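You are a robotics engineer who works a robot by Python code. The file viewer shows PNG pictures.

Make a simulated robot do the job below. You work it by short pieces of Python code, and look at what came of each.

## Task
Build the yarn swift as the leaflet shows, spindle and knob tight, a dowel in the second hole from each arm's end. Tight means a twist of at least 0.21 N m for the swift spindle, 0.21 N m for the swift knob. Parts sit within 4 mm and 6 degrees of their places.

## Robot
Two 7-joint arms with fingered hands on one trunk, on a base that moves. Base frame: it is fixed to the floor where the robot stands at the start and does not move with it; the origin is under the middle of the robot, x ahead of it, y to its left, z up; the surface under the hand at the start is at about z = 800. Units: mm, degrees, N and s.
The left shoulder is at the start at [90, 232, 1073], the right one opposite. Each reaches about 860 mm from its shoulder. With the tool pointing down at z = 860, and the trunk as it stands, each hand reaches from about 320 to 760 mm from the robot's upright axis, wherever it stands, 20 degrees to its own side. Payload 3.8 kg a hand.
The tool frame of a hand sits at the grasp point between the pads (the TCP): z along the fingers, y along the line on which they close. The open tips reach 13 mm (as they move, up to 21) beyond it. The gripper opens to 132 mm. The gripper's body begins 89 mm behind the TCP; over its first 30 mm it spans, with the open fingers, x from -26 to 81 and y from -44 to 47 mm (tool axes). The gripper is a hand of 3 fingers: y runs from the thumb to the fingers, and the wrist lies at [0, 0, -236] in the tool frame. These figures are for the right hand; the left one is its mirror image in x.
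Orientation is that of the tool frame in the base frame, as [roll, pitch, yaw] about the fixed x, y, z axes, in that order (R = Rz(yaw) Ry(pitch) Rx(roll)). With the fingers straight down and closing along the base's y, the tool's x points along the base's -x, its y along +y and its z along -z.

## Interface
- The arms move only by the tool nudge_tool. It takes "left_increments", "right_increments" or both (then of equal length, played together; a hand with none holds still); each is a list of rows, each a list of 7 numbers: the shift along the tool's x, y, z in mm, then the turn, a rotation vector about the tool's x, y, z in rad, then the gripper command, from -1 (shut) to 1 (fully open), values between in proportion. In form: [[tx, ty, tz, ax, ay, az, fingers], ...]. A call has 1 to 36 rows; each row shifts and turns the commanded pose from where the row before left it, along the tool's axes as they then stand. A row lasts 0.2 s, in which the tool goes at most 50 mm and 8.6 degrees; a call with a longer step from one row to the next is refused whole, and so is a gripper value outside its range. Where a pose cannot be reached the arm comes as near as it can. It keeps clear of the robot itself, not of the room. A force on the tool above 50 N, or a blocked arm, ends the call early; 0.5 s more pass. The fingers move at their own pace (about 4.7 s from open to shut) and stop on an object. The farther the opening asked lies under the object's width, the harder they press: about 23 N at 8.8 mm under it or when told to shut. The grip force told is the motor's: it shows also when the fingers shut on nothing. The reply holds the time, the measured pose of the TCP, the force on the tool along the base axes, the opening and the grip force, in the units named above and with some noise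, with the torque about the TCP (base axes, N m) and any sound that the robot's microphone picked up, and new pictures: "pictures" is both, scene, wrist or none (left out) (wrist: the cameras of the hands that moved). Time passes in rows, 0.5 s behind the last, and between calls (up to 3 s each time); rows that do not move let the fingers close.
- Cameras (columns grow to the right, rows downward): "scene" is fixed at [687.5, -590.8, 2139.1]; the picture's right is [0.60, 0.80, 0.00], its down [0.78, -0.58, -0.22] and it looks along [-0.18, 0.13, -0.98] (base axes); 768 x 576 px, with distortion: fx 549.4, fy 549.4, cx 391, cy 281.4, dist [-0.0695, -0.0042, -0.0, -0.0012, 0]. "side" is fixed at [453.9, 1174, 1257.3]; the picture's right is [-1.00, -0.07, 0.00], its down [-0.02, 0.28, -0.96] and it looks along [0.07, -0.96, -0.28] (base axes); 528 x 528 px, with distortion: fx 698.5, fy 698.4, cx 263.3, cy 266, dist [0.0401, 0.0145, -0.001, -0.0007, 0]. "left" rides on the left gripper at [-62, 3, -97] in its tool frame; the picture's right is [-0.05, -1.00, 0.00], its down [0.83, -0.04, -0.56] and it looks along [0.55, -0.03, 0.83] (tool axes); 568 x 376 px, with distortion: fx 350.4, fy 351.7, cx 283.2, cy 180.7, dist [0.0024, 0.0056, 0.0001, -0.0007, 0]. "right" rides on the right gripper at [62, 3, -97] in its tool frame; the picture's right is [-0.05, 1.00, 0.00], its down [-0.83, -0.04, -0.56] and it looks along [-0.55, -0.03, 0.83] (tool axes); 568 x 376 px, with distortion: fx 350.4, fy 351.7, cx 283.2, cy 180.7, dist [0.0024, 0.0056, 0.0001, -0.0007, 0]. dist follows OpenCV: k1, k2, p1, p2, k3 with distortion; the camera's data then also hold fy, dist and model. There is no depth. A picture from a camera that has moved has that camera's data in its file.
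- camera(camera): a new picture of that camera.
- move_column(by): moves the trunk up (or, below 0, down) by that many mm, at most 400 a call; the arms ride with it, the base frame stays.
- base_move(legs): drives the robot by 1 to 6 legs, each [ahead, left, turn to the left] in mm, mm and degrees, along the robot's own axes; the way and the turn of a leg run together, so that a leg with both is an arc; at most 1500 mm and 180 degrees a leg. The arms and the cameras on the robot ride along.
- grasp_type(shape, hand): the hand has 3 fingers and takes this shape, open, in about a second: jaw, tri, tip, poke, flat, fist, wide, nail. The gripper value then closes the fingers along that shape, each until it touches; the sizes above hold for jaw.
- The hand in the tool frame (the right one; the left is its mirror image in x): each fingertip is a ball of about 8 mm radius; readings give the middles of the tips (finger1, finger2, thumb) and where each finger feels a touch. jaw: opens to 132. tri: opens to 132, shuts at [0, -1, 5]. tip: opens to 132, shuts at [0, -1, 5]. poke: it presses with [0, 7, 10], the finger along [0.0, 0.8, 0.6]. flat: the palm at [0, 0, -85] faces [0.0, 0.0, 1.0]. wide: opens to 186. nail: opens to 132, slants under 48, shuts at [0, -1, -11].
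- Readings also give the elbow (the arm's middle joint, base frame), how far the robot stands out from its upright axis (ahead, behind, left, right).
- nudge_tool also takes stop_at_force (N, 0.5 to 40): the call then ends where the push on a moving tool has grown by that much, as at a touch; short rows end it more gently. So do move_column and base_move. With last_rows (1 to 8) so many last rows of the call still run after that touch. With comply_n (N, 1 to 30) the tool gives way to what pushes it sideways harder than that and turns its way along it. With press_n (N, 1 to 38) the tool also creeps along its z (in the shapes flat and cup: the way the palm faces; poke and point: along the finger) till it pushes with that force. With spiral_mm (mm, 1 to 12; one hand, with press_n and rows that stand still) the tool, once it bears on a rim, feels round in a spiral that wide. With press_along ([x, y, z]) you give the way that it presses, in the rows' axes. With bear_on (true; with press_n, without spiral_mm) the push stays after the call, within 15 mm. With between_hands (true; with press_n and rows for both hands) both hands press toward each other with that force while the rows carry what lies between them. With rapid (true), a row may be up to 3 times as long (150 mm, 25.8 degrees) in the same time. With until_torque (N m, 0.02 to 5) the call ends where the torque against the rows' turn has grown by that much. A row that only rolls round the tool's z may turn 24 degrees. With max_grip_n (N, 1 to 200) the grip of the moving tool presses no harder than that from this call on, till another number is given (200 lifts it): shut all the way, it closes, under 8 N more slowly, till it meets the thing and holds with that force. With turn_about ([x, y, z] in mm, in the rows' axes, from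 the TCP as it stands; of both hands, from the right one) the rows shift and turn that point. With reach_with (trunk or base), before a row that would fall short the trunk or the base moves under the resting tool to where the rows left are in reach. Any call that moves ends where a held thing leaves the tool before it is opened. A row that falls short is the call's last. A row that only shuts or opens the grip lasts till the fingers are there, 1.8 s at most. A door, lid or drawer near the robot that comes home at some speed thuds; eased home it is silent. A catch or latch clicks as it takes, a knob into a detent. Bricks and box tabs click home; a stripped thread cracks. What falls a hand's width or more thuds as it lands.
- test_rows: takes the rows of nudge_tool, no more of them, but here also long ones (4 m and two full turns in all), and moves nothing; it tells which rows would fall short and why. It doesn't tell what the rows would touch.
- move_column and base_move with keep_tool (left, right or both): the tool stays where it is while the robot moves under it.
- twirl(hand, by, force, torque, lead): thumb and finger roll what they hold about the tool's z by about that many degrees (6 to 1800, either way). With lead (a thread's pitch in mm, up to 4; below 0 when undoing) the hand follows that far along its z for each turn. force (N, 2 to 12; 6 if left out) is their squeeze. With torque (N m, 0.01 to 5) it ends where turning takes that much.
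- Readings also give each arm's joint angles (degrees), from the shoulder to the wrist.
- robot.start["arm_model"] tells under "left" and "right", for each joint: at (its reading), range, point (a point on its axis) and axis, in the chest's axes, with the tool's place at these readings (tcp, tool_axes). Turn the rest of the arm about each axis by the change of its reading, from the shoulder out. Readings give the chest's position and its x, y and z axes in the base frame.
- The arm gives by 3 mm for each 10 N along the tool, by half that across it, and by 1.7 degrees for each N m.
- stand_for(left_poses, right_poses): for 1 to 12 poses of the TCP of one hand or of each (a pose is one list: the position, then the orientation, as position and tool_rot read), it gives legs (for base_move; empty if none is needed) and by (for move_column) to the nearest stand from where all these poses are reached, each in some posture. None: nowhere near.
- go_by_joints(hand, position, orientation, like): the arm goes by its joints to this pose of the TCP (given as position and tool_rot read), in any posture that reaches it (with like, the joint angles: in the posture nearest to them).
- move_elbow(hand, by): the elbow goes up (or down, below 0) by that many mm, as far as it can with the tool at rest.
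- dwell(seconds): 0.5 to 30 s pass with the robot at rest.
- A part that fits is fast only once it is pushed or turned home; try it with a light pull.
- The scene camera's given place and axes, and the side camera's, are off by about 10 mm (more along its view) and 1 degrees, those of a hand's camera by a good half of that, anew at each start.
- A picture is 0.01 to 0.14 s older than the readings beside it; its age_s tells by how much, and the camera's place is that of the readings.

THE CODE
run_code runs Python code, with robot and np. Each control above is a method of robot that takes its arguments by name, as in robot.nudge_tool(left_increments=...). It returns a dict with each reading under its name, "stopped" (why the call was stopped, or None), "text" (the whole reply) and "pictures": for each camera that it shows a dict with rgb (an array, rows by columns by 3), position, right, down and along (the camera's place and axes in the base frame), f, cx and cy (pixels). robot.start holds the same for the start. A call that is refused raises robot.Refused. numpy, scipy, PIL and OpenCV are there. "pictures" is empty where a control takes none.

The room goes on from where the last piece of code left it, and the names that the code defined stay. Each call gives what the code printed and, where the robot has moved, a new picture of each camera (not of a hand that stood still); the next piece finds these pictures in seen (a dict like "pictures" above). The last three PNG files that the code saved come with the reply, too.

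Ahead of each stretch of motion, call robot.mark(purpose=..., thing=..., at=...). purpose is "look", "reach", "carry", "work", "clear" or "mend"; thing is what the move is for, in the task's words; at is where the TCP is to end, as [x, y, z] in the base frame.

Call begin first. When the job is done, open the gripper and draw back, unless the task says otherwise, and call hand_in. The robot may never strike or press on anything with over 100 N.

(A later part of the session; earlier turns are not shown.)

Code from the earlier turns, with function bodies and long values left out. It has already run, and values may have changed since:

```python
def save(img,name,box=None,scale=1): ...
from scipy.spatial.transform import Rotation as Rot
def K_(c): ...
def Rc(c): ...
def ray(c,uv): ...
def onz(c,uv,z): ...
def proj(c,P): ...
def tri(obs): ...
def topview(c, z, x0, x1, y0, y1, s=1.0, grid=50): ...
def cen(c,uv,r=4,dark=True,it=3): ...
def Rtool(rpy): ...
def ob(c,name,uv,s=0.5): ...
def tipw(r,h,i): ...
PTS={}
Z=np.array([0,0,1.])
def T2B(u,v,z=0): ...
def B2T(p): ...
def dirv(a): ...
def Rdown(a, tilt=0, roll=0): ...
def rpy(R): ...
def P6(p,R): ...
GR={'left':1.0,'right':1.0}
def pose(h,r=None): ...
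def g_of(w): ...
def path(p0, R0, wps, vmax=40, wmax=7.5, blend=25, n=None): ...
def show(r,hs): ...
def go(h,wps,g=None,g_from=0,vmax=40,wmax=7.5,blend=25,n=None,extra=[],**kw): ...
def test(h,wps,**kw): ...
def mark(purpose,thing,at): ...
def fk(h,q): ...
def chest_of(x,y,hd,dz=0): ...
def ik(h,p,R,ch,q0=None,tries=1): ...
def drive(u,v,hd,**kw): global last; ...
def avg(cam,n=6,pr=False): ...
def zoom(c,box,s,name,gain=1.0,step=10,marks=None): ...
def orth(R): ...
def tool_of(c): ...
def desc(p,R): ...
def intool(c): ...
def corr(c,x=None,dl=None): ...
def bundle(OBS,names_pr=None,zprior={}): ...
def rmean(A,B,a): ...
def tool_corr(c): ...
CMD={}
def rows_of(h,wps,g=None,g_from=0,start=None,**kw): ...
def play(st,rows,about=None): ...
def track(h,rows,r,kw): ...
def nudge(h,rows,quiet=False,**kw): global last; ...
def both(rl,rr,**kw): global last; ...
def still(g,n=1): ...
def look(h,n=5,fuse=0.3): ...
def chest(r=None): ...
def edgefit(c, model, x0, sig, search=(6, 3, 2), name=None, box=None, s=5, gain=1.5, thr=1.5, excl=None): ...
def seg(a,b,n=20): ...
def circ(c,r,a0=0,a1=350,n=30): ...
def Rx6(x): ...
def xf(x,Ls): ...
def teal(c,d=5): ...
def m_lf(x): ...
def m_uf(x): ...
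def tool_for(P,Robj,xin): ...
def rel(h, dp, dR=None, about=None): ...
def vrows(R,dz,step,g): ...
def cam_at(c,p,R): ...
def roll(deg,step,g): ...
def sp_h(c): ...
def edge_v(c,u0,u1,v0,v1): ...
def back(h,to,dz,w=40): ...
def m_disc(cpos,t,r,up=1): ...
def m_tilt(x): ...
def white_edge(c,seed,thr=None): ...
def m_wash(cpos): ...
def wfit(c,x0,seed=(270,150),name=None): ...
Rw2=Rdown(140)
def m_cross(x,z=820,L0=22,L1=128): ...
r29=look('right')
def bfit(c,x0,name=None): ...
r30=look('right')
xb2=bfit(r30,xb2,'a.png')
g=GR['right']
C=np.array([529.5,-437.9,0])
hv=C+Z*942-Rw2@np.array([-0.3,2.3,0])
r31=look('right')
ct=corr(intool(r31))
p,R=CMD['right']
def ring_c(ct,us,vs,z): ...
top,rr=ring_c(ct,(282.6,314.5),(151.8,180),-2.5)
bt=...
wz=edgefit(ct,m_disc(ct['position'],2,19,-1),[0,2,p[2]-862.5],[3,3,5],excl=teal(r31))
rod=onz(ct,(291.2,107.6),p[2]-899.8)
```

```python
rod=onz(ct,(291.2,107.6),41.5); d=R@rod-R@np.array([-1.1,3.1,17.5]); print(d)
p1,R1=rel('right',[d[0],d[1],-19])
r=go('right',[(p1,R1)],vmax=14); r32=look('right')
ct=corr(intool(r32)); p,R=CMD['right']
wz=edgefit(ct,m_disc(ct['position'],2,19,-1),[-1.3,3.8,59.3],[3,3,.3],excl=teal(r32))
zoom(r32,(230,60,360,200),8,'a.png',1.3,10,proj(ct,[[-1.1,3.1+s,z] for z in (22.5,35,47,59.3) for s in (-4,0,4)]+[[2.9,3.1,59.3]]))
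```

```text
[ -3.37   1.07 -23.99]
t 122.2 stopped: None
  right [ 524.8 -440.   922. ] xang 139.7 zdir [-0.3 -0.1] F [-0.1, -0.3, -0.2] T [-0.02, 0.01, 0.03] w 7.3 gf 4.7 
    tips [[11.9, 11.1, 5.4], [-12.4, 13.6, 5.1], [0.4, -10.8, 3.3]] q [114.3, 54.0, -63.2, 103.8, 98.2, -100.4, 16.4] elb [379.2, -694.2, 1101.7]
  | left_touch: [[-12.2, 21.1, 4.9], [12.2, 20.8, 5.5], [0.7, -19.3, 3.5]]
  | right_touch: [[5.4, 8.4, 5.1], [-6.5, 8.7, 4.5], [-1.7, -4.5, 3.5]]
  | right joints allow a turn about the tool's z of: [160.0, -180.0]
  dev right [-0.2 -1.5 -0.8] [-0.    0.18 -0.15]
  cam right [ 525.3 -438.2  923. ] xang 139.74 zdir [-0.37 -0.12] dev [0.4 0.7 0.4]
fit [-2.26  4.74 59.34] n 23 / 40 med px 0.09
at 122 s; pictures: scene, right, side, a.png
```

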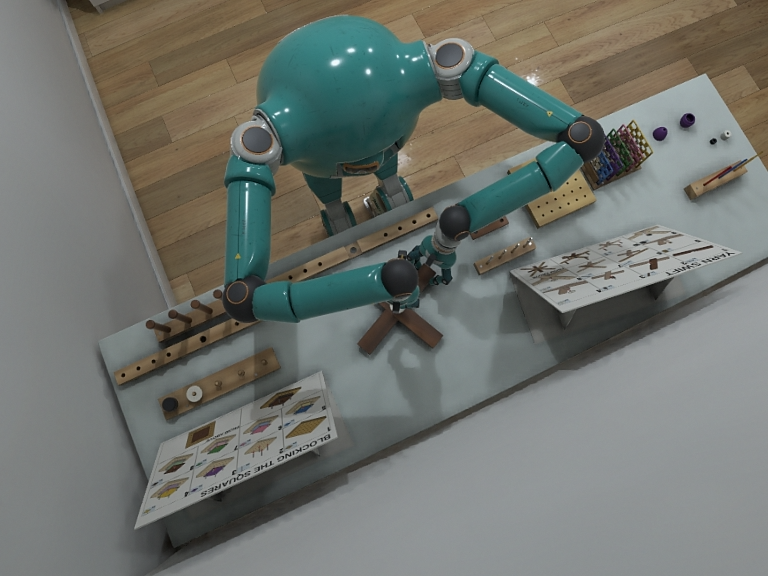

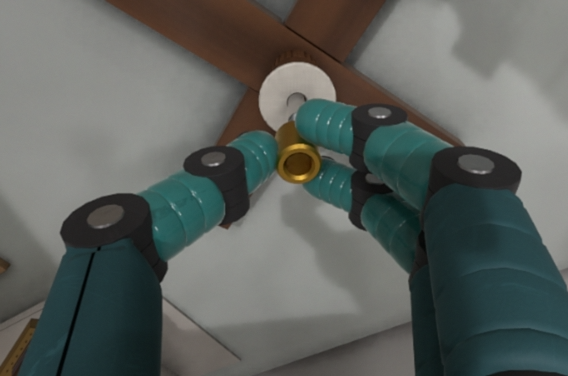

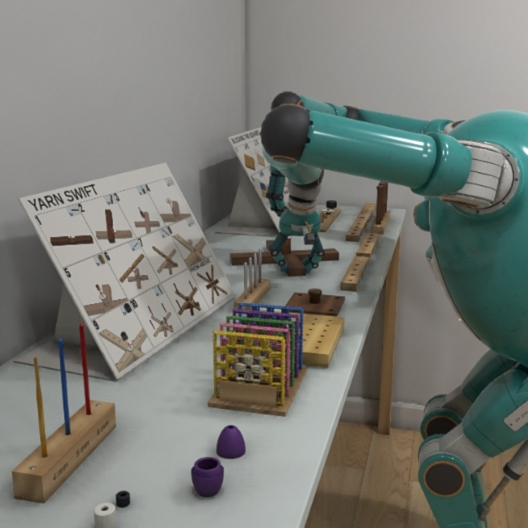

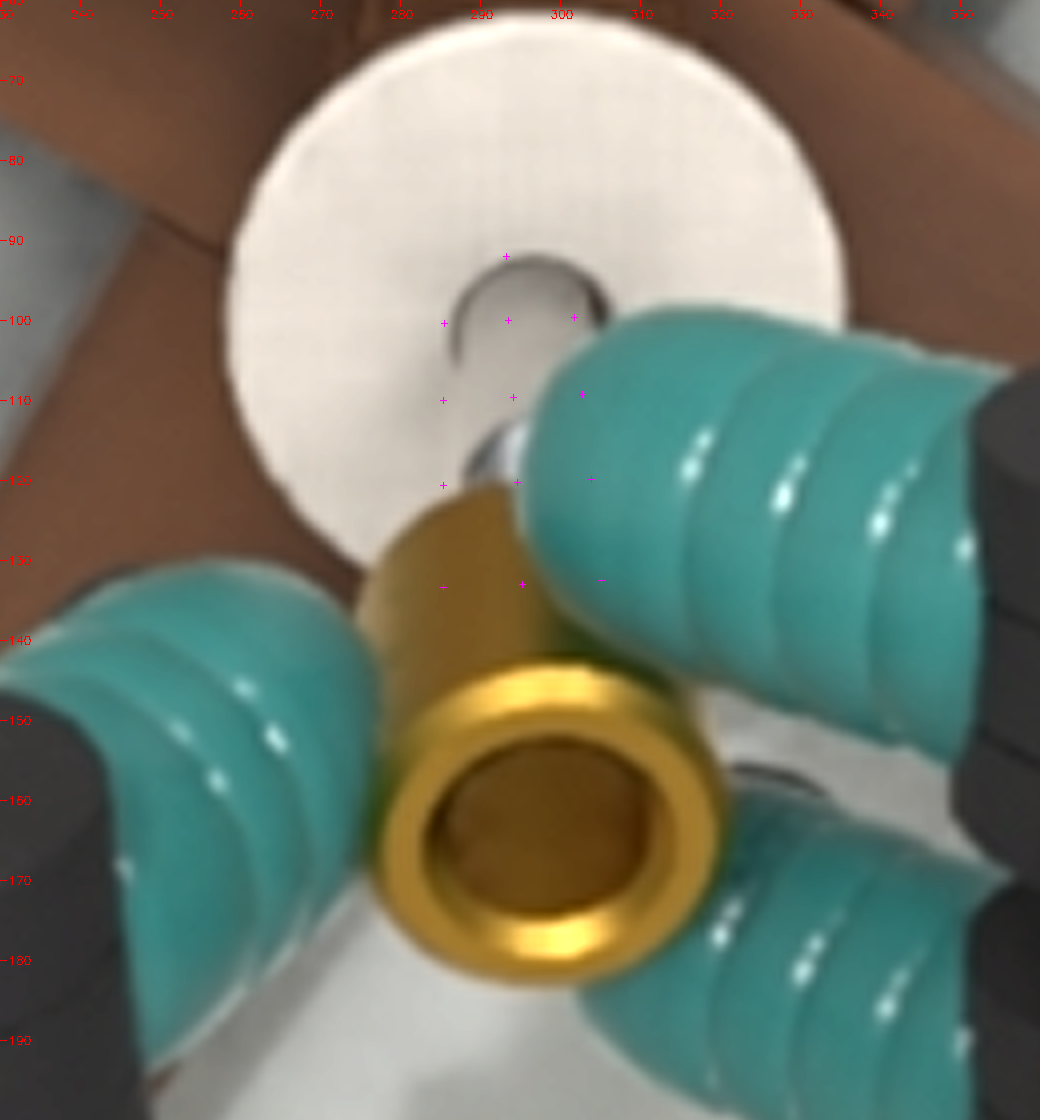

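```python
r=nudge('right',[[-0.4,0.7,1,0,0,0,g]]+vrows(R,-9,1.8,g)+vrows(R,-28,4,g)+vrows(R,-4.5,1.5,g),stop_at_force=2.5)
r33=look('right'); l33=look('left',fuse=0)
zoom(l33,(200,300,350,376),7,'b.png',1.3,10); zoom(r33,(220,80,370,230),7,'a.png',1.3)
```

```text
t 125.9 stopped: None
  right [ 525.1 -438.9  879.9] xang 139.7 zdir [-0.3 -0.1] F [0.6, -1.1, 0.1] T [0.01, 0.01, 0.0] w 6.8 gf 4.1 
    tips [[11.9, 11.1, 5.4], [-12.4, 13.6, 5.1], [0.4, -10.8, 3.3]] q [110.0, 53.4, -65.0, 105.2, 93.9, -97.0, 16.5] elb [379.8, -697.3, 1075.5]
  | left_touch: [[-12.1, 20.6, 6.1], [11.9, 20.9, 5.2], [-0.5, -19.4, 3.4]]
  | right_touch: [[4.4, 7.4, 5.0], [-7.0, 7.5, 5.2], [-1.0, -4.8, 3.8]]
  | right joints allow a turn about the tool's z of: [150.0, -180.0]
  dev right [-0.7 -0.5 -0.3] [ 0.01  0.08 -0.08]
  cam right [ 527.2 -439.1  880.2] xang 139.77 zdir [-0.22 -0.19] dev [ 1.6 -0.5  0.1]
  cam left [ 499.8 -333.   819.4] xang -74.61 zdir [  5.32 -18.93] dev [-0.3  0.6  0.5]
at 126 s; pictures: scene, right, side, b.png, a.png
```

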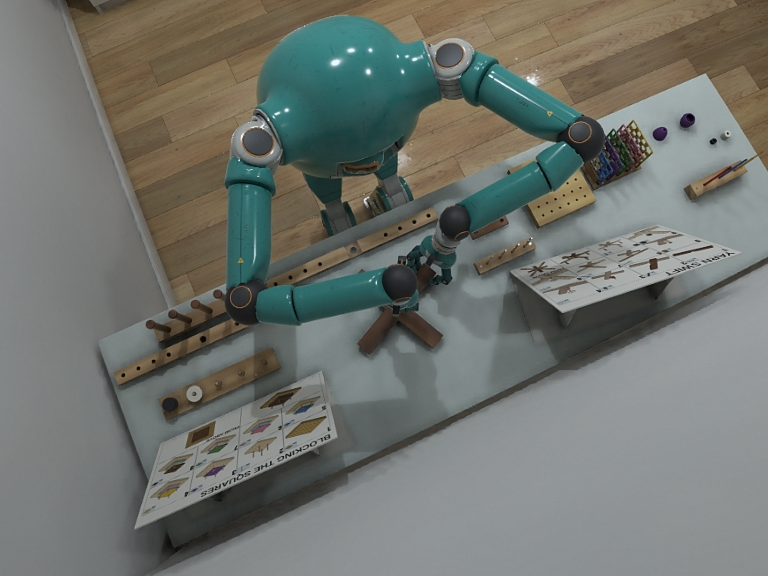

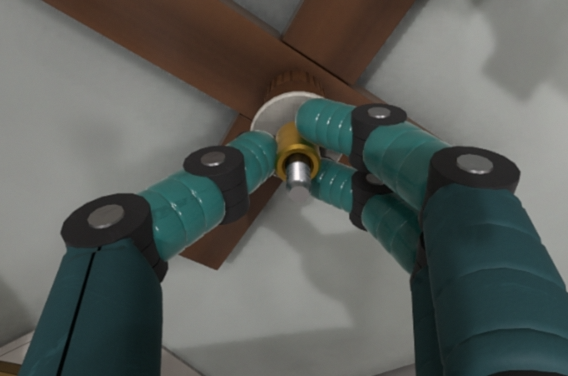

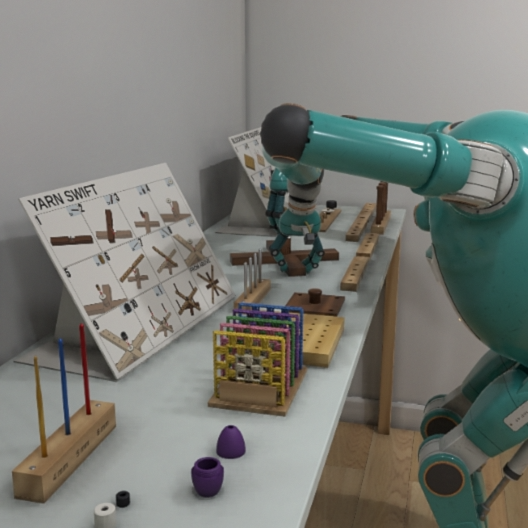

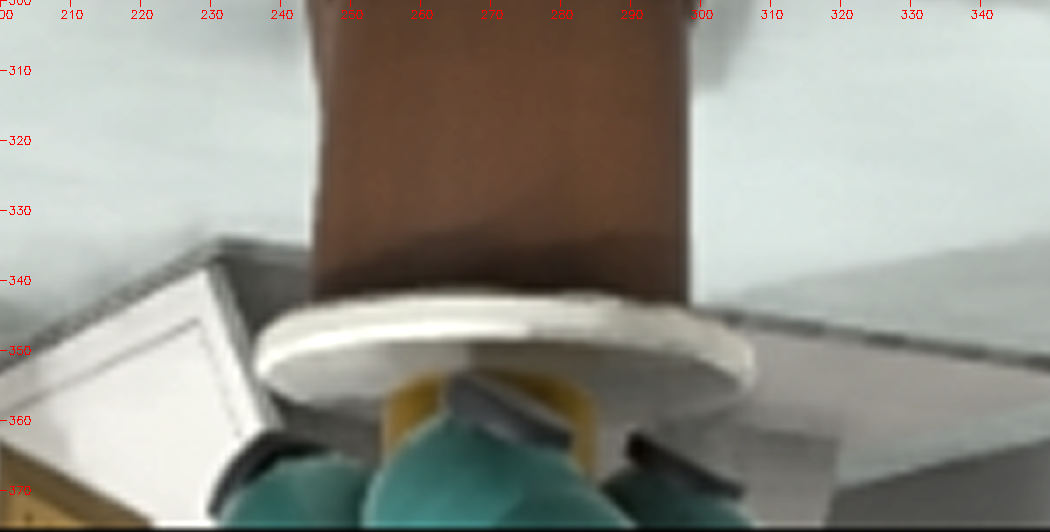

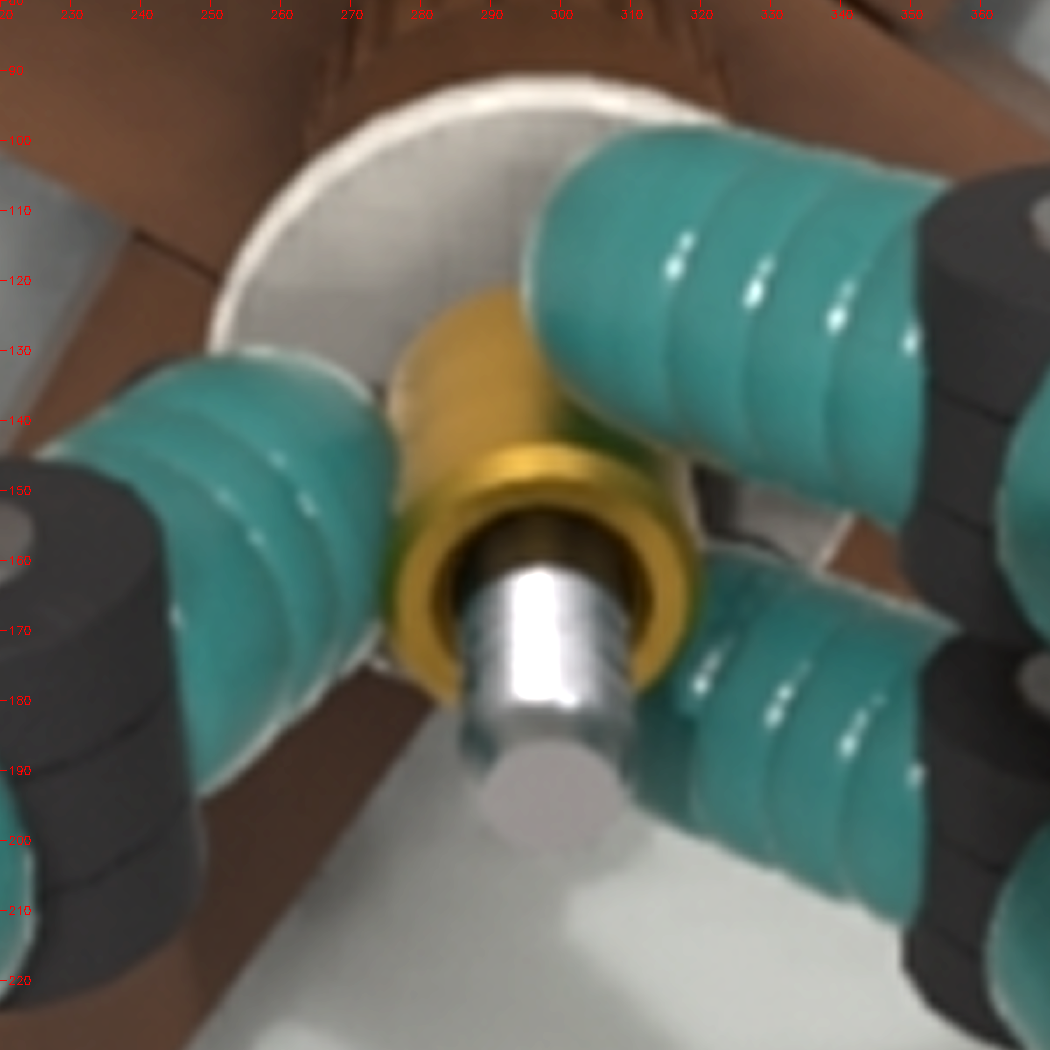

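```python
lac=(PTS['la0']+PTS['la7'])/2; d=PTS['la0']-PTS['la7']; aL=np.degrees(np.arctan2(d[1],d[0]))
uac=PTS['uac'].copy(); d=PTS['ua0']-PTS['ua7']; aA=np.degrees(np.arctan2(d[1],d[0])); print(lac,aL,uac,aA,B2T(uac),[B2T(PTS['d%d'%i]) for i in range(4)])
gl=lac-33*dirv(aL); gl[2]=816.5; gr=uac-41*dirv(aA); gr[2]=816.5
pl,RL=CMD['left']; p,R=CMD['right']
rr=rows_of('right',[(p+Z*50,R),(T2B(540,-620,975),Rdown(105)),(gr+Z*146,Rdown(aA))],g=g_of(46),blend=25)
rl=rows_of('left',[(pl+Z*60,RL),(gl+Z*62,Rdown(aL+180))],g=g_of(50),blend=30,n=len(rr))
rr=[list(R.T@(-Z*0.8))+[0,0,0,g]]+still(g_of(26))+rr; rl=still(-1)+still(g_of(50))+rl
rr=[[float(a) for a in k] for k in rr]
t=robot.test_rows(left_increments=rl,right_increments=rr)['text']; print(t,len(rl),len(rr))
if t.startswith('every'):
    mark('reach','lower arm (left hand) and upper arm (right hand)',gl)
    r=both(rl,rr,max_grip_n=200); r34=look('right'); l34=look('left')
    zoom(r34,(0,0,568,376),2.5,'a.png',1.3,20,proj(corr(r34),list(PTS.values())))
    zoom(l34,(0,0,568,376),2.5,'b.png',1.3,20,proj(corr(l34),list(PTS.values())+[lac-Z*9]))
```

```text
[ 344.64 -442.38  818.44] 79.72226538935934 [ 320.   -868.02  818.45] 79.69812264365197 [ 471.44 -795.99  818.45] [array([ 415.23, -700.28,  929.34]), array([ 415.44, -755.21,  929.34]), array([ 415.75, -809.58,  929.33]), array([ 415.74, -864.47,  929.33])]
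every row is in reach
left fingertips at the last pose, as now bent (base frame): [[316.0, -458.0, 874.0], [311.0, -481.0, 874.0], [364.0, -479.0, 875.0]]
right fingertips at the last pose, as now bent (base frame): [[326.0, -900.0, 955.0], [324.0, -923.0, 955.0], [303.0, -907.0, 956.0]] 19 19
t 130.9 stopped: None
  left [ 338.4 -474.2  879.3] xang -100.0 zdir [0.2 0.3] F [-0.9, 0.6, -0.6] T [0.03, 0.0, -0.03] w 49.8 gf 0.0 
    tips [[-11.4, 32.1, 5.9], [12.3, 31.5, 4.9], [-0.8, -33.5, 4.2]] q [142.1, 17.1, -87.3, 100.1, -69.8, 73.9, 109.6] elb [458.0, -210.9, 1188.1]
  right [ 313.3 -908.8  960.2] xang 79.8 zdir [-0.2  0.2] F [0.4, 0.2, -0.2] T [0.02, 0.02, 0.0] w 44.9 gf 0.1 
    tips [[12.3, 31.8, 4.4], [-12.2, 30.9, 5.0], [0.1, -32.1, 4.1]] q [93.4, 126.2, -67.9, 95.0, 112.9, -90.4, -4.9] elb [33.5, -801.6, 1185.4]
  | left joints allow a turn about the tool's z of: [280.0, -80.0]
  | right joints allow a turn about the tool's z of: [180.0, -170.0]
  dev left [-0.4  0.7  0.8] [ 0.26 -0.25  0.28]
  dev right [ 0.6 -0.4 -1.5] [0.23 0.16 0.1 ]
  cam right [ 314.1 -907.5  959.2] xang 79.75 zdir [-0.12  0.29] dev [ 1.2  0.9 -2. ]
  cam left [ 339.9 -473.6  878.3] xang -100.17 zdir [0.05 0.23] dev [ 1.2  1.  -0.4]
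at 131 s; pictures: scene, right, left, side, a.png, b.png
```

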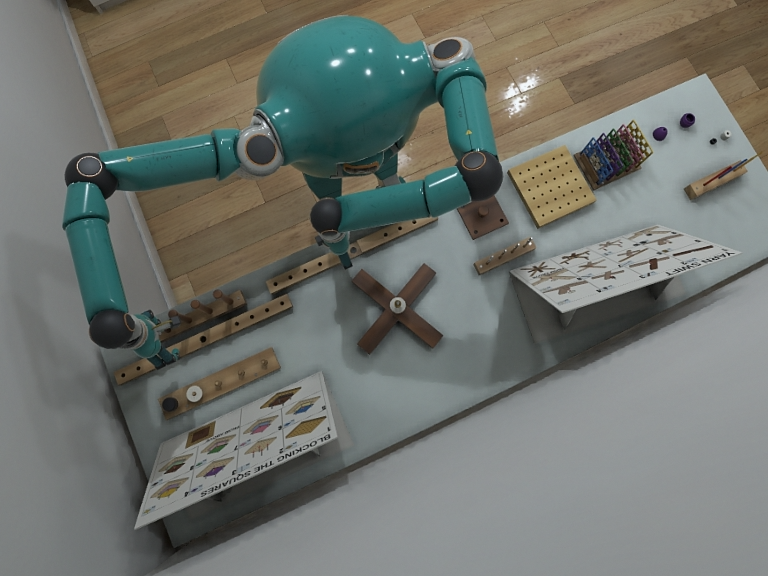

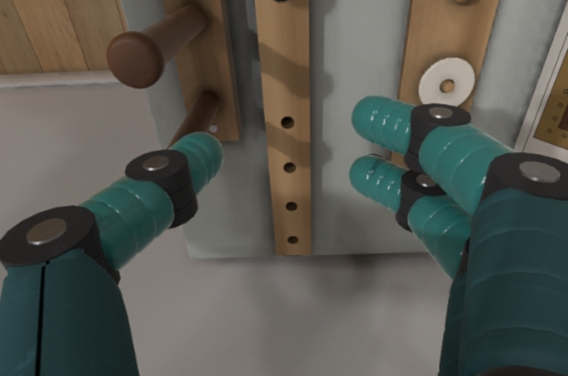

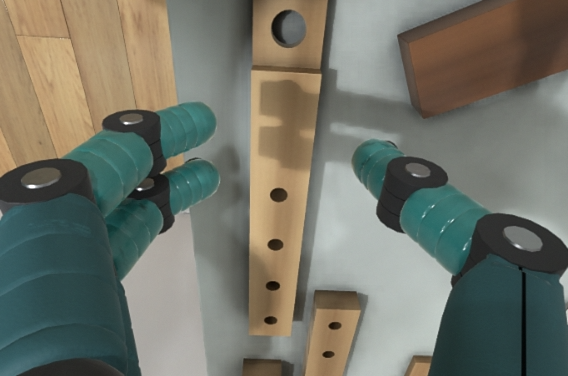

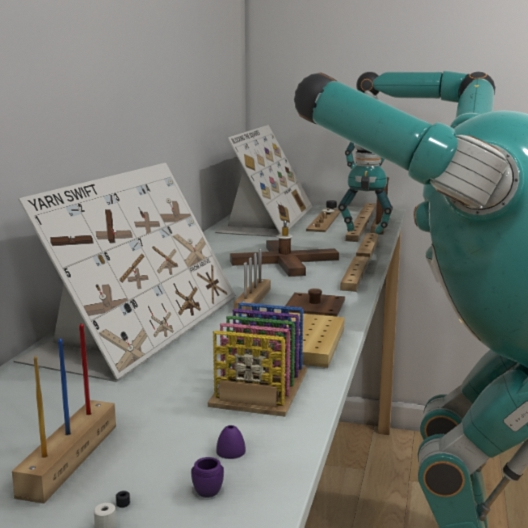

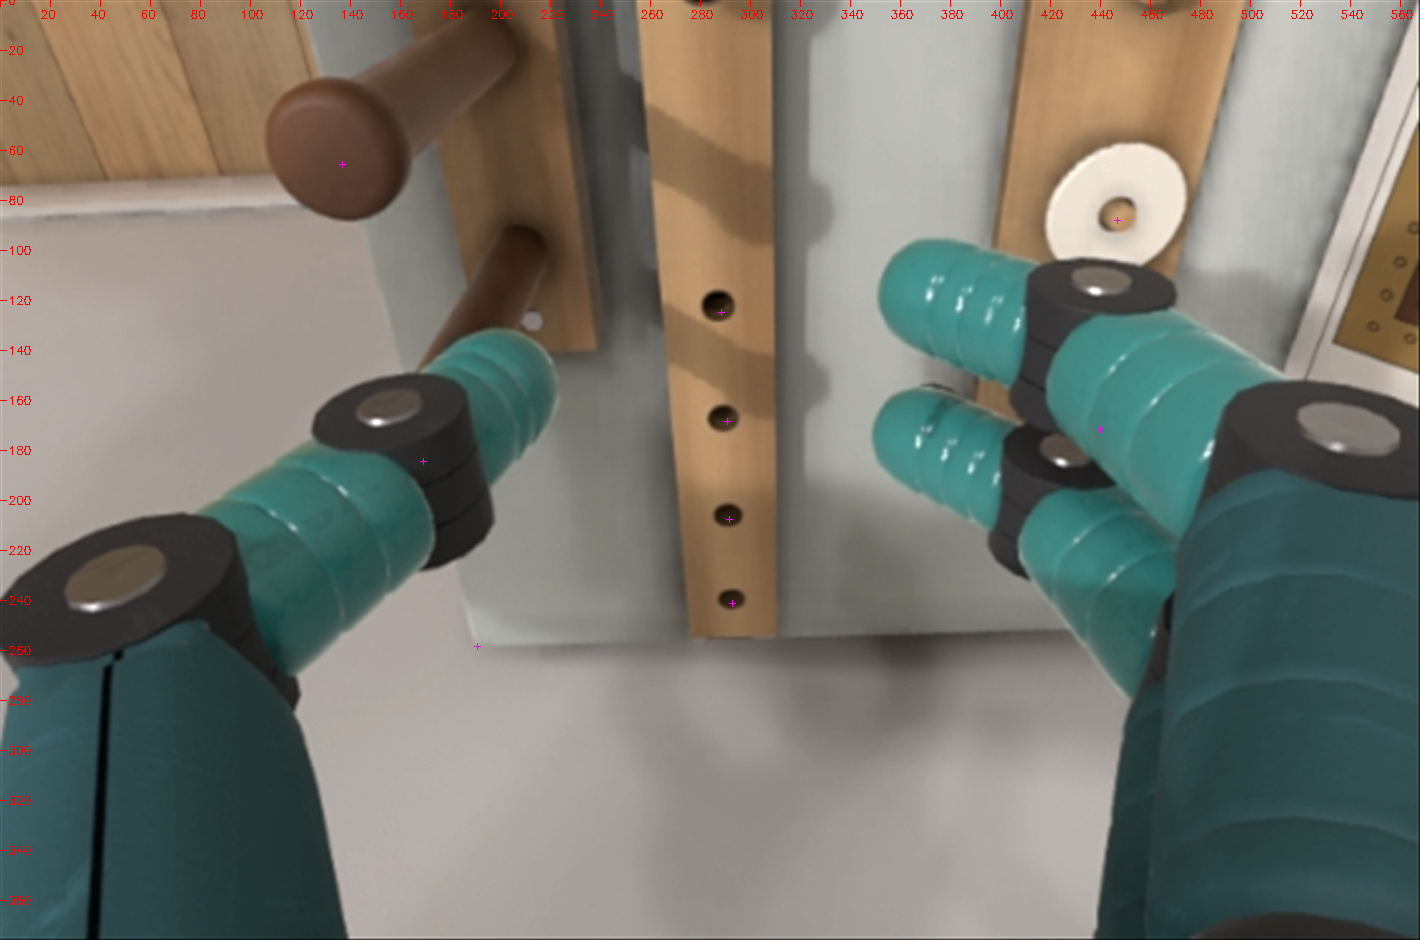

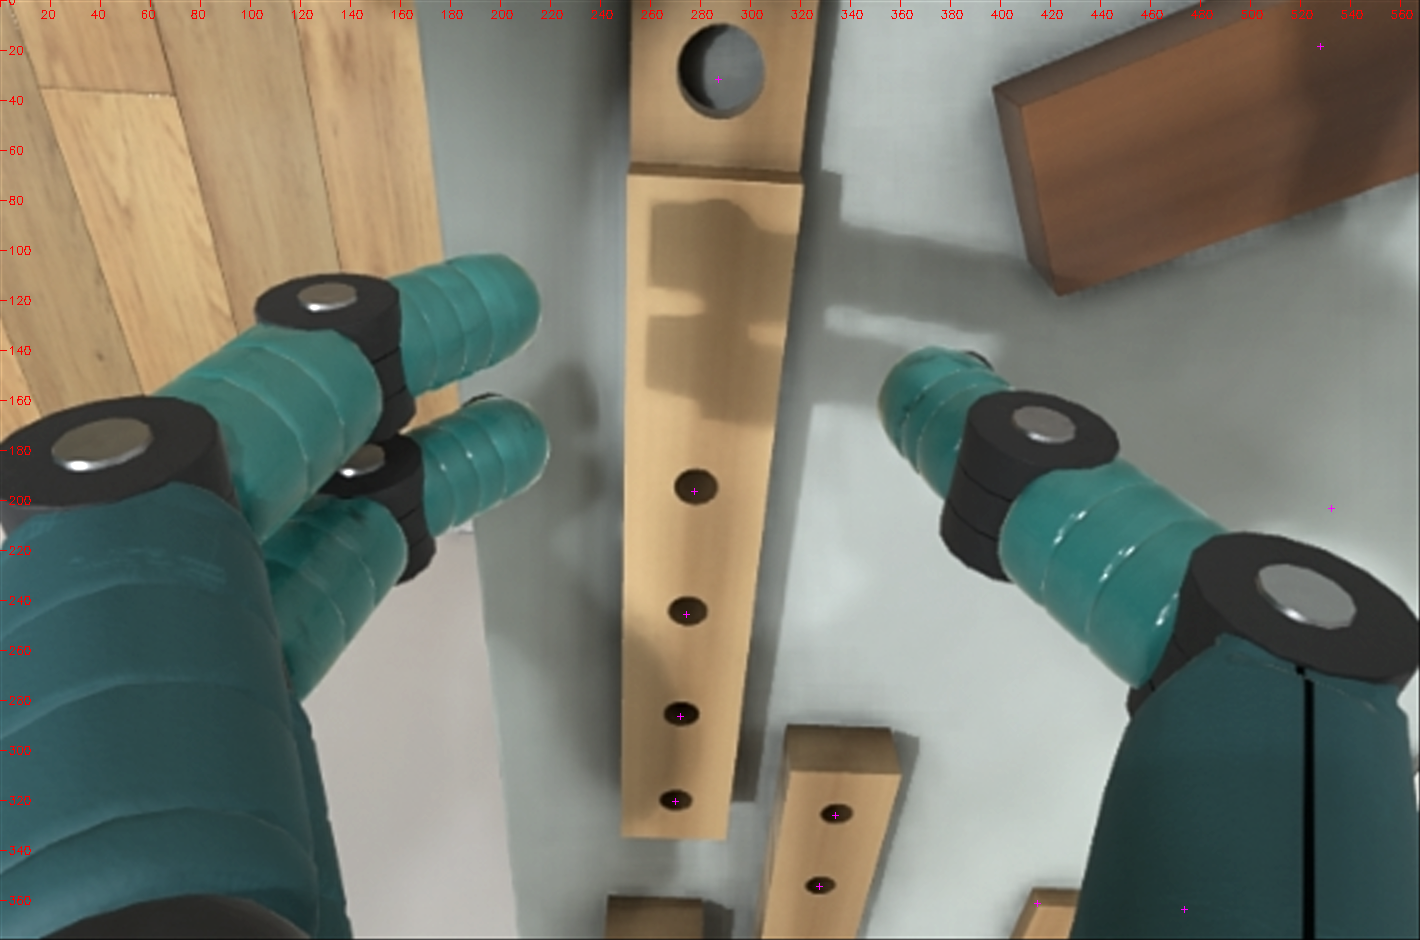

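```python
def m_arm(sg,lower,hw=None):
    # sg: +1 if the visible half runs toward tool +x
    def m(x):
        w=x[6] if hw is None else hw
        L=[seg((sg*22,w,0),(sg*226,w,0),40),seg((sg*22,-w,0),(sg*226,-w,0),40),seg((sg*230,-14,0),(sg*230,14,0),10)]+[circ((sg*k,0,0),x[7],n=16) for k in (90,130,170,210)]
        if lower: L+=[circ((0,0,9),x[8]),seg((sg*x[9],-15,0),(sg*x[9],15,0),10)]
        else: L+=[circ((0,0,0),x[8]),seg((sg*20,w,0),(-sg*12,w,0),10),seg((sg*20,-w,0),(-sg*12,-w,0),10)]
        return xf(x,L)
    return m
xl=edgefit(corr(intool(l34)),m_arm(1,True),[-33.5,0,60,0,0,0,18,5.3,9,18.4],[3,3,3,.3,.3,2,2,1,2,2],excl=teal(l34),name='a.png')
xr=edgefit(corr(intool(r34)),m_arm(-1,False),[42.5,0,142,0,0,0,18,5.3,9],[3,3,3,.3,.3,2,2,1,.01],excl=teal(r34))
ct=corr(intool(r34)); xd=edgefit(ct,lambda x:[circ(x[:3],x[3],100,340,30)],list(onz(ct,(135,60),xr[2]-109))+[11],[3,3,.01,2]); print(onz(ct,(196,17),xr[2]-4),onz(ct,(208,101),xr[2]-4))
print(CMD['left'][0],CMD['right'][0])
```

```text
fit [-32.45   0.29  60.34  -0.03   0.41   0.19  17.04   5.13   8.39  17.42] n 194 / 194 med px 0.1
fit [ 41.45  -1.86 139.25  -0.01   0.11   0.05  16.95   4.98   9.  ] n 164 / 204 med px 0.1
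fit [ 27.81 -57.6   30.25  10.27] n 29 / 30 med px 0.2
[ 27.52 -56.18 135.25] [-27.63 -57.96 135.25]
[ 339.01 -474.34  878.62] [ 313.23 -908.2   960.64]
at 131 s; pictures: a.png
```

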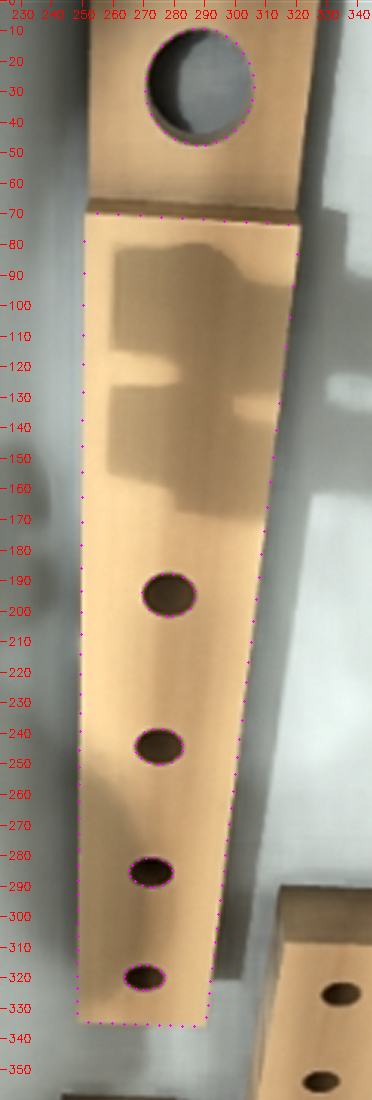

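```python
pl,RL=CMD['left']; p,R=CMD['right']
A=pl+RL@xl[:3]; gl=A-Rdown(aL+180)@np.array([-33,-0.5,-1.8])
A2=p+R@np.array([41.3,-1.86,140.7]); gr=A2-Rdown(aA)@np.array([41.5,-0.5,-1.6]); print(A,A2,gl,gr)
rr=rows_of('right',[(gr,Rdown(aA))],vmax=24); rl=rows_of('left',[(gl,Rdown(aL+180))],g=g_of(46),n=len(rr))
r=both(rl+still(g_of(46))+still(-1,2),rr+still(g_of(46))+still(-1,2)); r35=look('right'); l35=look('left')
SG=[3,3,3,.3,3,2,.01,.01,.01,.01]
xl=edgefit(corr(intool(l35)),m_arm(1,True),[-33,-.5,-1.8,0,0,0,17,5.13,8.4,17.4],SG,excl=teal(l35))
xr=edgefit(corr(intool(r35)),m_arm(-1,False),[41.5,-.5,-1.6,0,0,0,17,5.13,8.4],SG[:8]+[1],excl=teal(r35))
```

```text
[ 344.54 -442.22  818.36] [ 318.59 -866.9   820.03] [ 338.16 -474.6   816.56] [ 311.66 -907.82  818.43]
t 134.4 stopped: None
  left [ 338.7 -474.6  817. ] xang -100.6 zdir [-0.2 -0.1] F [0.7, -0.7, 0.2] T [0.0, 0.02, -0.05] w 29.7 gf 22.9 
    tips [[-13.1, 22.6, 5.2], [12.1, 23.2, 5.1], [0.0, -22.1, 3.8]] q [137.2, 13.9, -92.6, 100.5, -76.3, 68.4, 111.4] elb [461.7, -221.4, 1155.9]
  right [ 311.  -907.2  816.5] xang 79.8 zdir [-0.3  0.2] F [-0.4, 0.0, -0.3] T [0.03, -0.03, -0.02] w 31.7 gf 23.2 
    tips [[12.3, 22.6, 5.1], [-11.7, 23.1, 5.3], [-0.9, -21.5, 3.3]] q [87.5, 122.4, -85.5, 101.2, 110.1, -65.1, -3.9] elb [52.4, -814.5, 1169.7]
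  | left_mean force: [-0.1, -0.08, 0.07]
  | left_touch: [[-12.4, 18.3, 4.8], [11.9, 18.4, 5.7], [0.5, -15.6, 3.3]]
  | right_mean force: [2.71, -0.69, 2.45]
  | right_touch: [[12.1, 18.0, 4.9], [-11.1, 17.4, 5.5], [-0.6, -15.1, 2.3]]
  | left joints allow a turn about the tool's z of: [280.0, -90.0]
  | right joints allow a turn about the tool's z of: [170.0, -170.0]
  dev left [0.5 0.  0.4] [-0.06  0.21 -0.32]
  dev right [-0.7  0.6 -1.9] [0.15 0.28 0.1 ]
  cam right [ 311.3 -908.3  817.3] xang 79.76 zdir [-0.16  0.22] dev [-0.1 -0.6 -0.5]
  cam left [ 338.7 -475.1  816.3] xang -100.59 zdir [-0.19 -0.31] dev [ 0.4 -0.5 -0.4]
fit [-34.12   1.21  -3.1    0.17  -0.09   0.05  17.     5.13   8.4   17.4 ] n 132 / 194 med px 0.1
fit [40.52  0.13 -1.56  0.04 -0.1   0.22 17.    5.13  8.41] n 145 / 204 med px 0.1
at 134 s; pictures: scene, right, left, side
```

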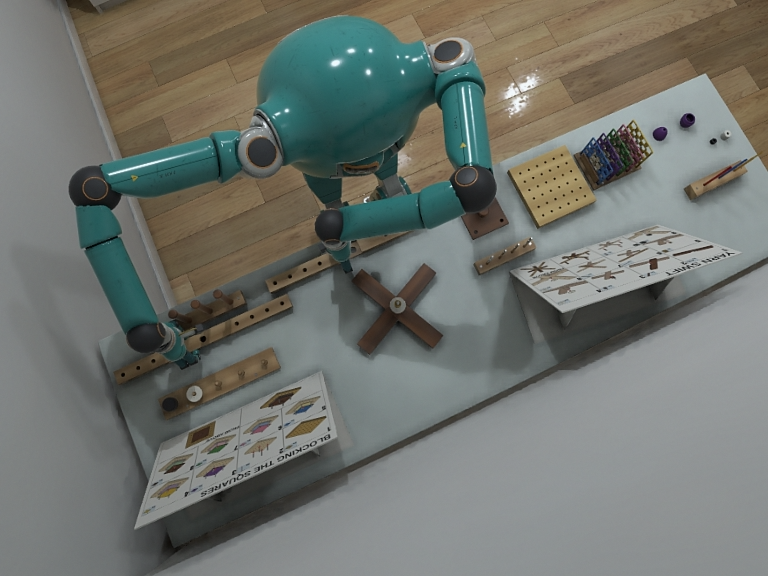

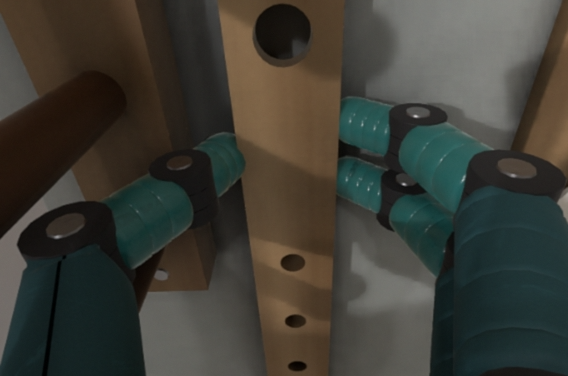

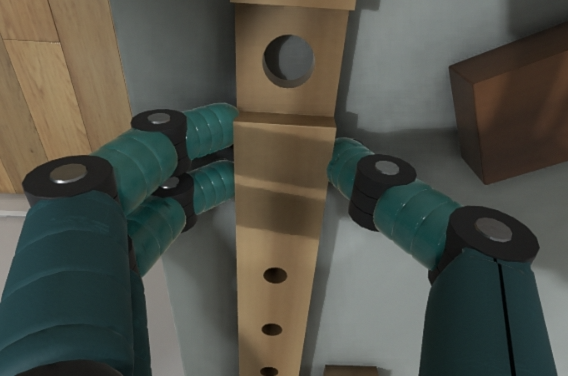

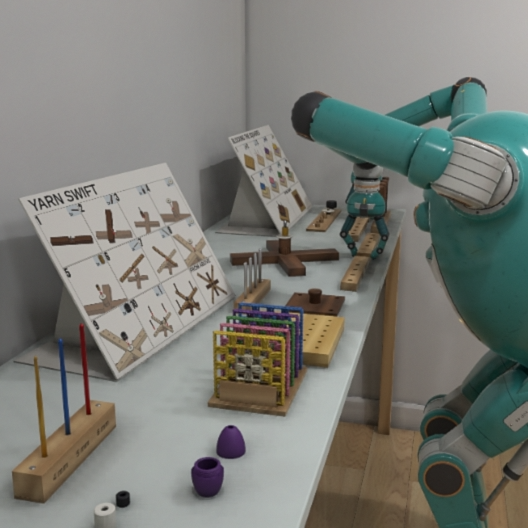

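```python
C=np.array([528.8,-437.8,0]); aLA=60.2
xin=xl[:6].copy(); xin[4]=2.2; xin[2]=-1.8; xin[3]=0
ph,Rh=tool_for(C+Z*925,Rdown(aLA+180),xin); pl,RL=CMD['left']
wps=[(pl+Z*112,RL),(ph+Z*14,Rh),(ph,Rh)]
t=robot.test_rows(left_increments=rows_of('left',wps,blend=50,vmax=28))['text']; print(t)
if t.startswith('every'):
    mark('carry','lower arm onto the bush',ph-Z*44)
    r=go('left',wps,blend=50,vmax=28); l36=look('left')
    xl=edgefit(corr(intool(l36)),m_arm(1,True),list(xin)+list(xl[6:]),[3,3,3,.5,3,2,.01,.01,.01,.01],excl=teal(l36))
    p,R=CMD['left']; print(desc(p+R@xl[:3],R@Rx6(xl)))
    zoom(l36,(200,0,380,140),8,'a.png',1.3,10,proj(cam_at(l36,p,R),[C+Z*900,C+Z*883]))
```

```text
every row is in reach
left fingertips at the last pose, as now bent (base frame): [[499.0, -446.0, 918.0], [487.0, -467.0, 917.0], [532.0, -478.0, 919.0]]
t 137.5 stopped: None
  left [ 513.  -468.8  923.1] xang -119.6 zdir [1.1 2.1] F [-0.2, -0.6, -2.3] T [-0.08, 0.04, -0.02] w 29.4 gf 22.9 
    tips [[-13.1, 22.6, 5.2], [12.1, 23.2, 5.1], [0.0, -22.1, 3.8]] q [136.5, 22.3, -85.1, 74.0, -71.4, 88.5, 60.5] elb [480.7, -181.3, 1168.9]
  | left_touch: [[-12.9, 17.7, 5.2], [10.8, 18.2, 4.4], [-0.1, -16.4, 4.7]]
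  | right_touch: [[12.0, 17.8, 4.7], [-12.4, 18.2, 4.9], [0.3, -16.1, 3.2]]
  | left joints allow a turn about the tool's z of: [230.0, -140.0]
  dev left [ 0.  -0.9  1.2] [ 0.22 -0.01  0.15]
  cam left [ 513.1 -469.3  922.1] xang -119.70 zdir [1.22 2.1 ] dev [ 0.1 -1.1 -0.2]
fit [-34.3    1.3   -1.23   0.23   2.66  -0.1   17.     5.13   8.4   17.4 ] n 119 / 194 med px 0.11
[ 528.8 -438.2  924.8] xang -119.61 zdir [ 0.02 -0.41]
at 138 s; pictures: scene, left, side, a.png
```

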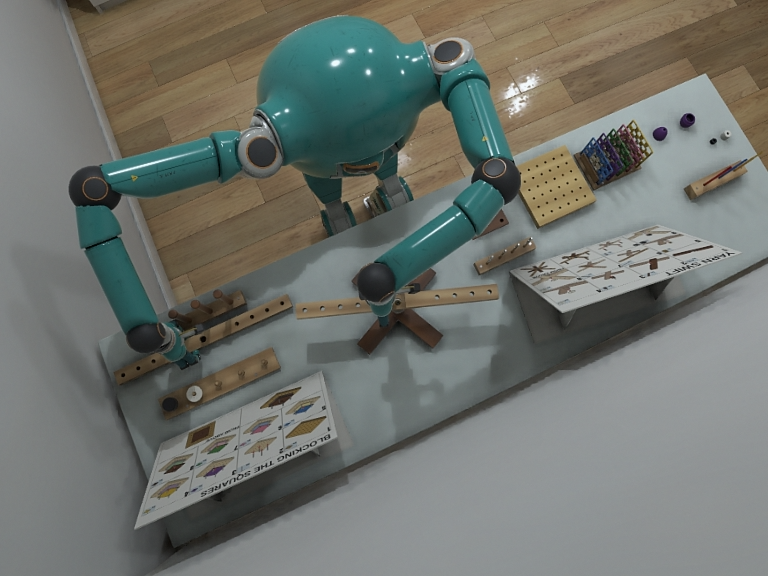

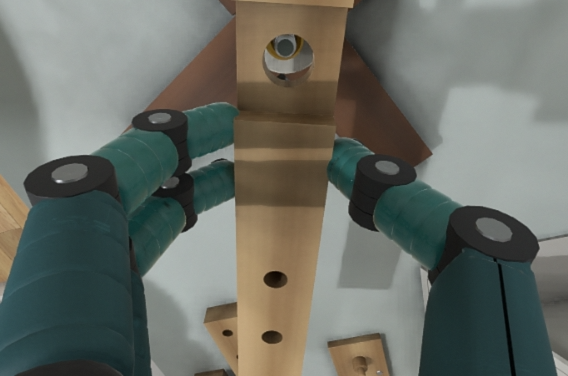

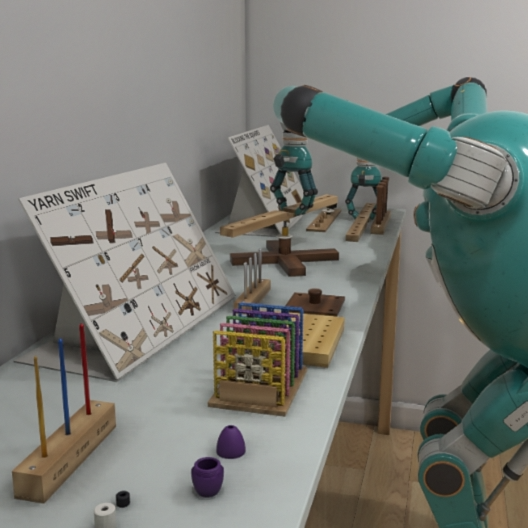

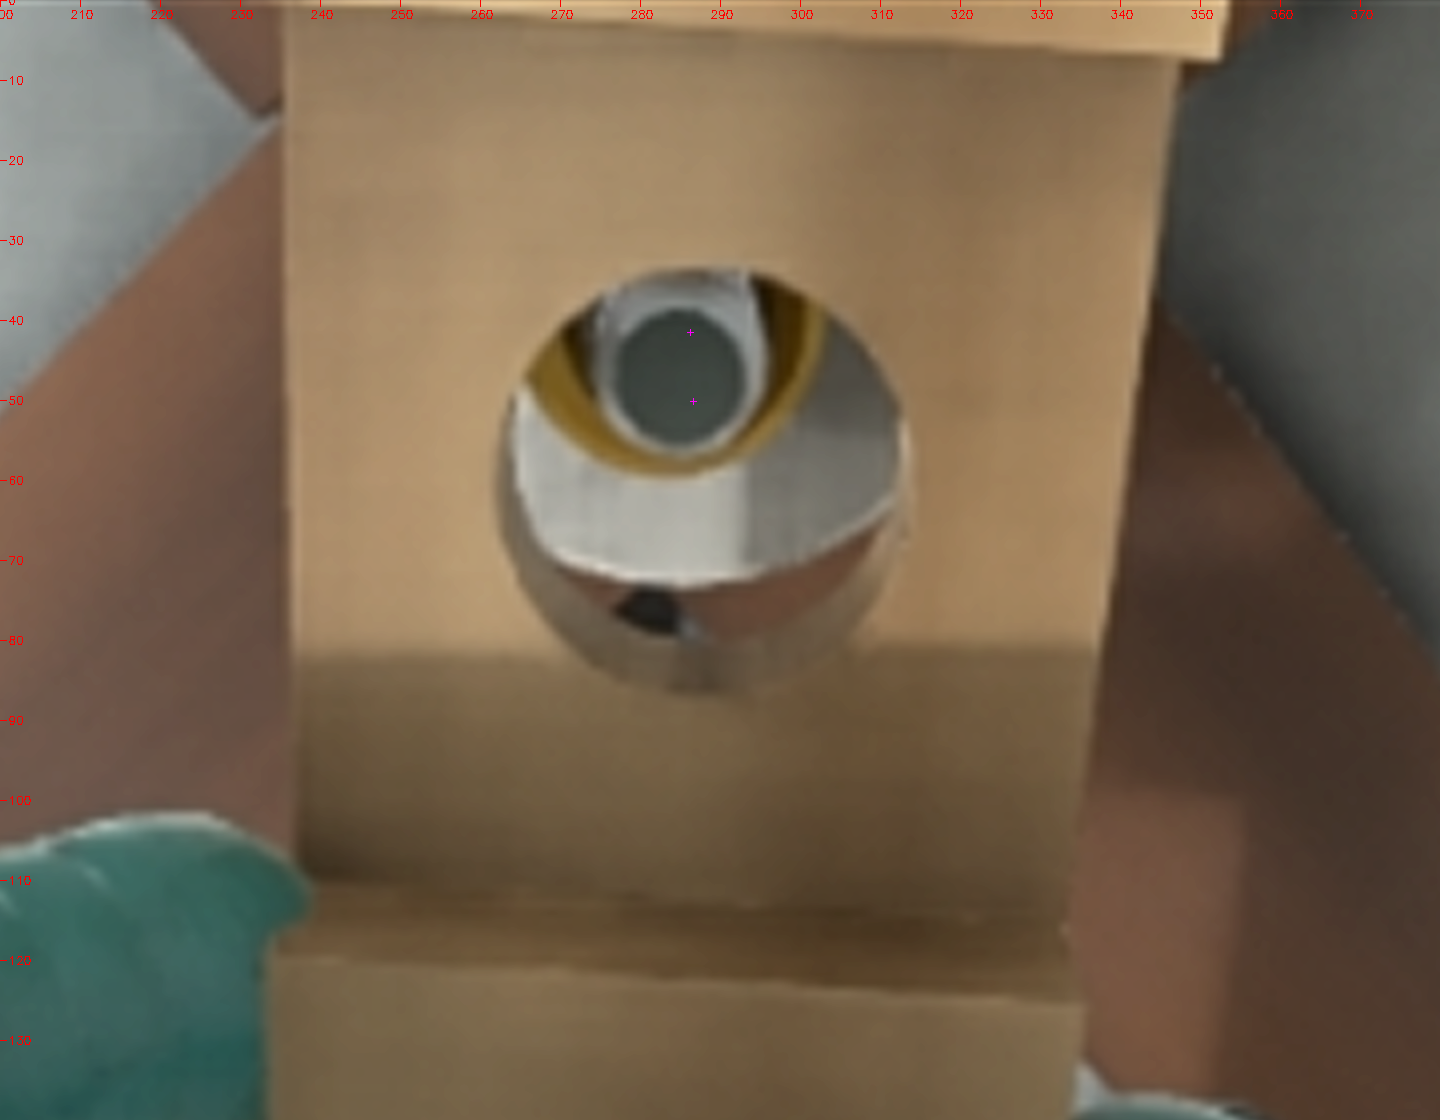

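```python
p,R=CMD['left']; cw=cam_at(l36,p,R); rod=onz(cw,(285.1,47.2),900); H=p+R@(xl[:3]+Rx6(xl)@np.array([0,0,14])); d=rod-H; print(rod,H)
dR=np.degrees(Rot.from_matrix(Rdown(aLA+180)@(R@Rx6(xl)).T).as_rotvec())
p1,R1=rel('left',[d[0],d[1],-18],dR,xl[:3]+np.array([0,0,14]))
r=go('left',[(p1,R1)],vmax=12); l37=look('left'); zoom(l37,(230,10,350,110),9,'a.png',1.3,10)
p,R=CMD['left']; cw=cam_at(l37,p,R); xq=edgefit(cw,lambda x:[circ([x[0],x[1],900],3.1)],rod[:2],[2,2],search=(4,2)); H=p+R@(xl[:3]+Rx6(xl)@np.array([0,0,14])); d=np.array([*(xq-H[:2]),0]); print(d)
if np.linalg.norm(d)<1.5:
    r=nudge('left',[list(R.T@(0.8*d-Z*2))+[0,0,0,-1]]+vrows(R,-26.5,2.5,-1),stop_at_force=4); l38=look('left')
    xl=edgefit(corr(intool(l38)),m_arm(1,True),xl,[3,3,3,.5,3,2,.01,.01,.01,.01],excl=teal(l38)); p,R=pose('left'); print(desc(p+R@xl[:3],R@Rx6(xl)))
    sd38=avg('side'); zoom(sd38,(210,195,350,285),10,'b.png',1.4)
```

```text
[ 528.76 -436.65  900.  ] [ 528.84 -438.25  910.81]
t 138.5 stopped: None
  left [ 513.5 -467.1  904.6] xang -119.5 zdir [1.2 2.1] F [0.2, 0.6, -2.1] T [-0.05, 0.02, -0.01] w 29.1 gf 22.8 
    tips [[-13.1, 22.6, 5.2], [12.1, 23.2, 5.1], [0.0, -22.1, 3.8]] q [135.6, 22.5, -87.1, 75.8, -71.8, 85.9, 61.3] elb [480.8, -177.9, 1161.9]
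  | left_touch: [[-13.0, 18.6, 5.0], [12.5, 18.0, 4.3], [-0.3, -16.6, 4.6]]
  | right_touch: [[12.1, 18.3, 5.6], [-11.6, 18.4, 5.4], [0.0, -16.6, 3.1]]
  | left joints allow a turn about the tool's z of: [230.0, -140.0]
  dev left [ 0.7 -0.2  0.6] [-0.34 -0.08  0.4 ]
  cam left [ 512.6 -468.8  903.4] xang -119.58 zdir [1.24 2.04] dev [-0.4 -1.8 -0.8]
fit [ 528.71 -437.05] n 22 / 30 med px 0.54
[-0.04  0.18  0.  ]
t 141.2 stopped: None
  left [ 513.3 -466.1  878.6] xang -119.5 zdir [1.2 2.1] F [-0.1, -0.9, 1.5] T [0.01, 0.01, 0.03] w 29.1 gf 23.0 
    tips [[-13.1, 22.6, 5.2], [12.1, 23.2, 5.1], [0.0, -22.1, 3.8]] q [133.5, 22.1, -88.3, 76.9, -73.6, 83.6, 62.1] elb [486.9, -176.6, 1151.4]
  | left_touch: [[-12.3, 18.0, 4.9], [11.6, 17.0, 5.3], [0.2, -15.3, 4.1]]
  | right_touch: [[11.7, 19.0, 4.5], [-11.9, 18.0, 5.3], [0.2, -16.5, 3.4]]
  | left joints allow a turn about the tool's z of: [230.0, -140.0]
  dev left [0.4 1.3 3.2] [-0.15 -0.02  0.22]
  cam left [ 512.7 -466.3  879.7] xang -119.49 zdir [1.3  1.99] dev [-0.3  0.8  3.3]
fit [-34.13   0.95  -2.72   0.24   0.65  -0.11  17.     5.13   8.4   17.4 ] n 123 / 194 med px 0.11
[ 529.2 -436.1  882.7] xang -119.39 zdir [1.07 1.4 ]
at 141 s; pictures: scene, left, side, a.png, b.png
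```

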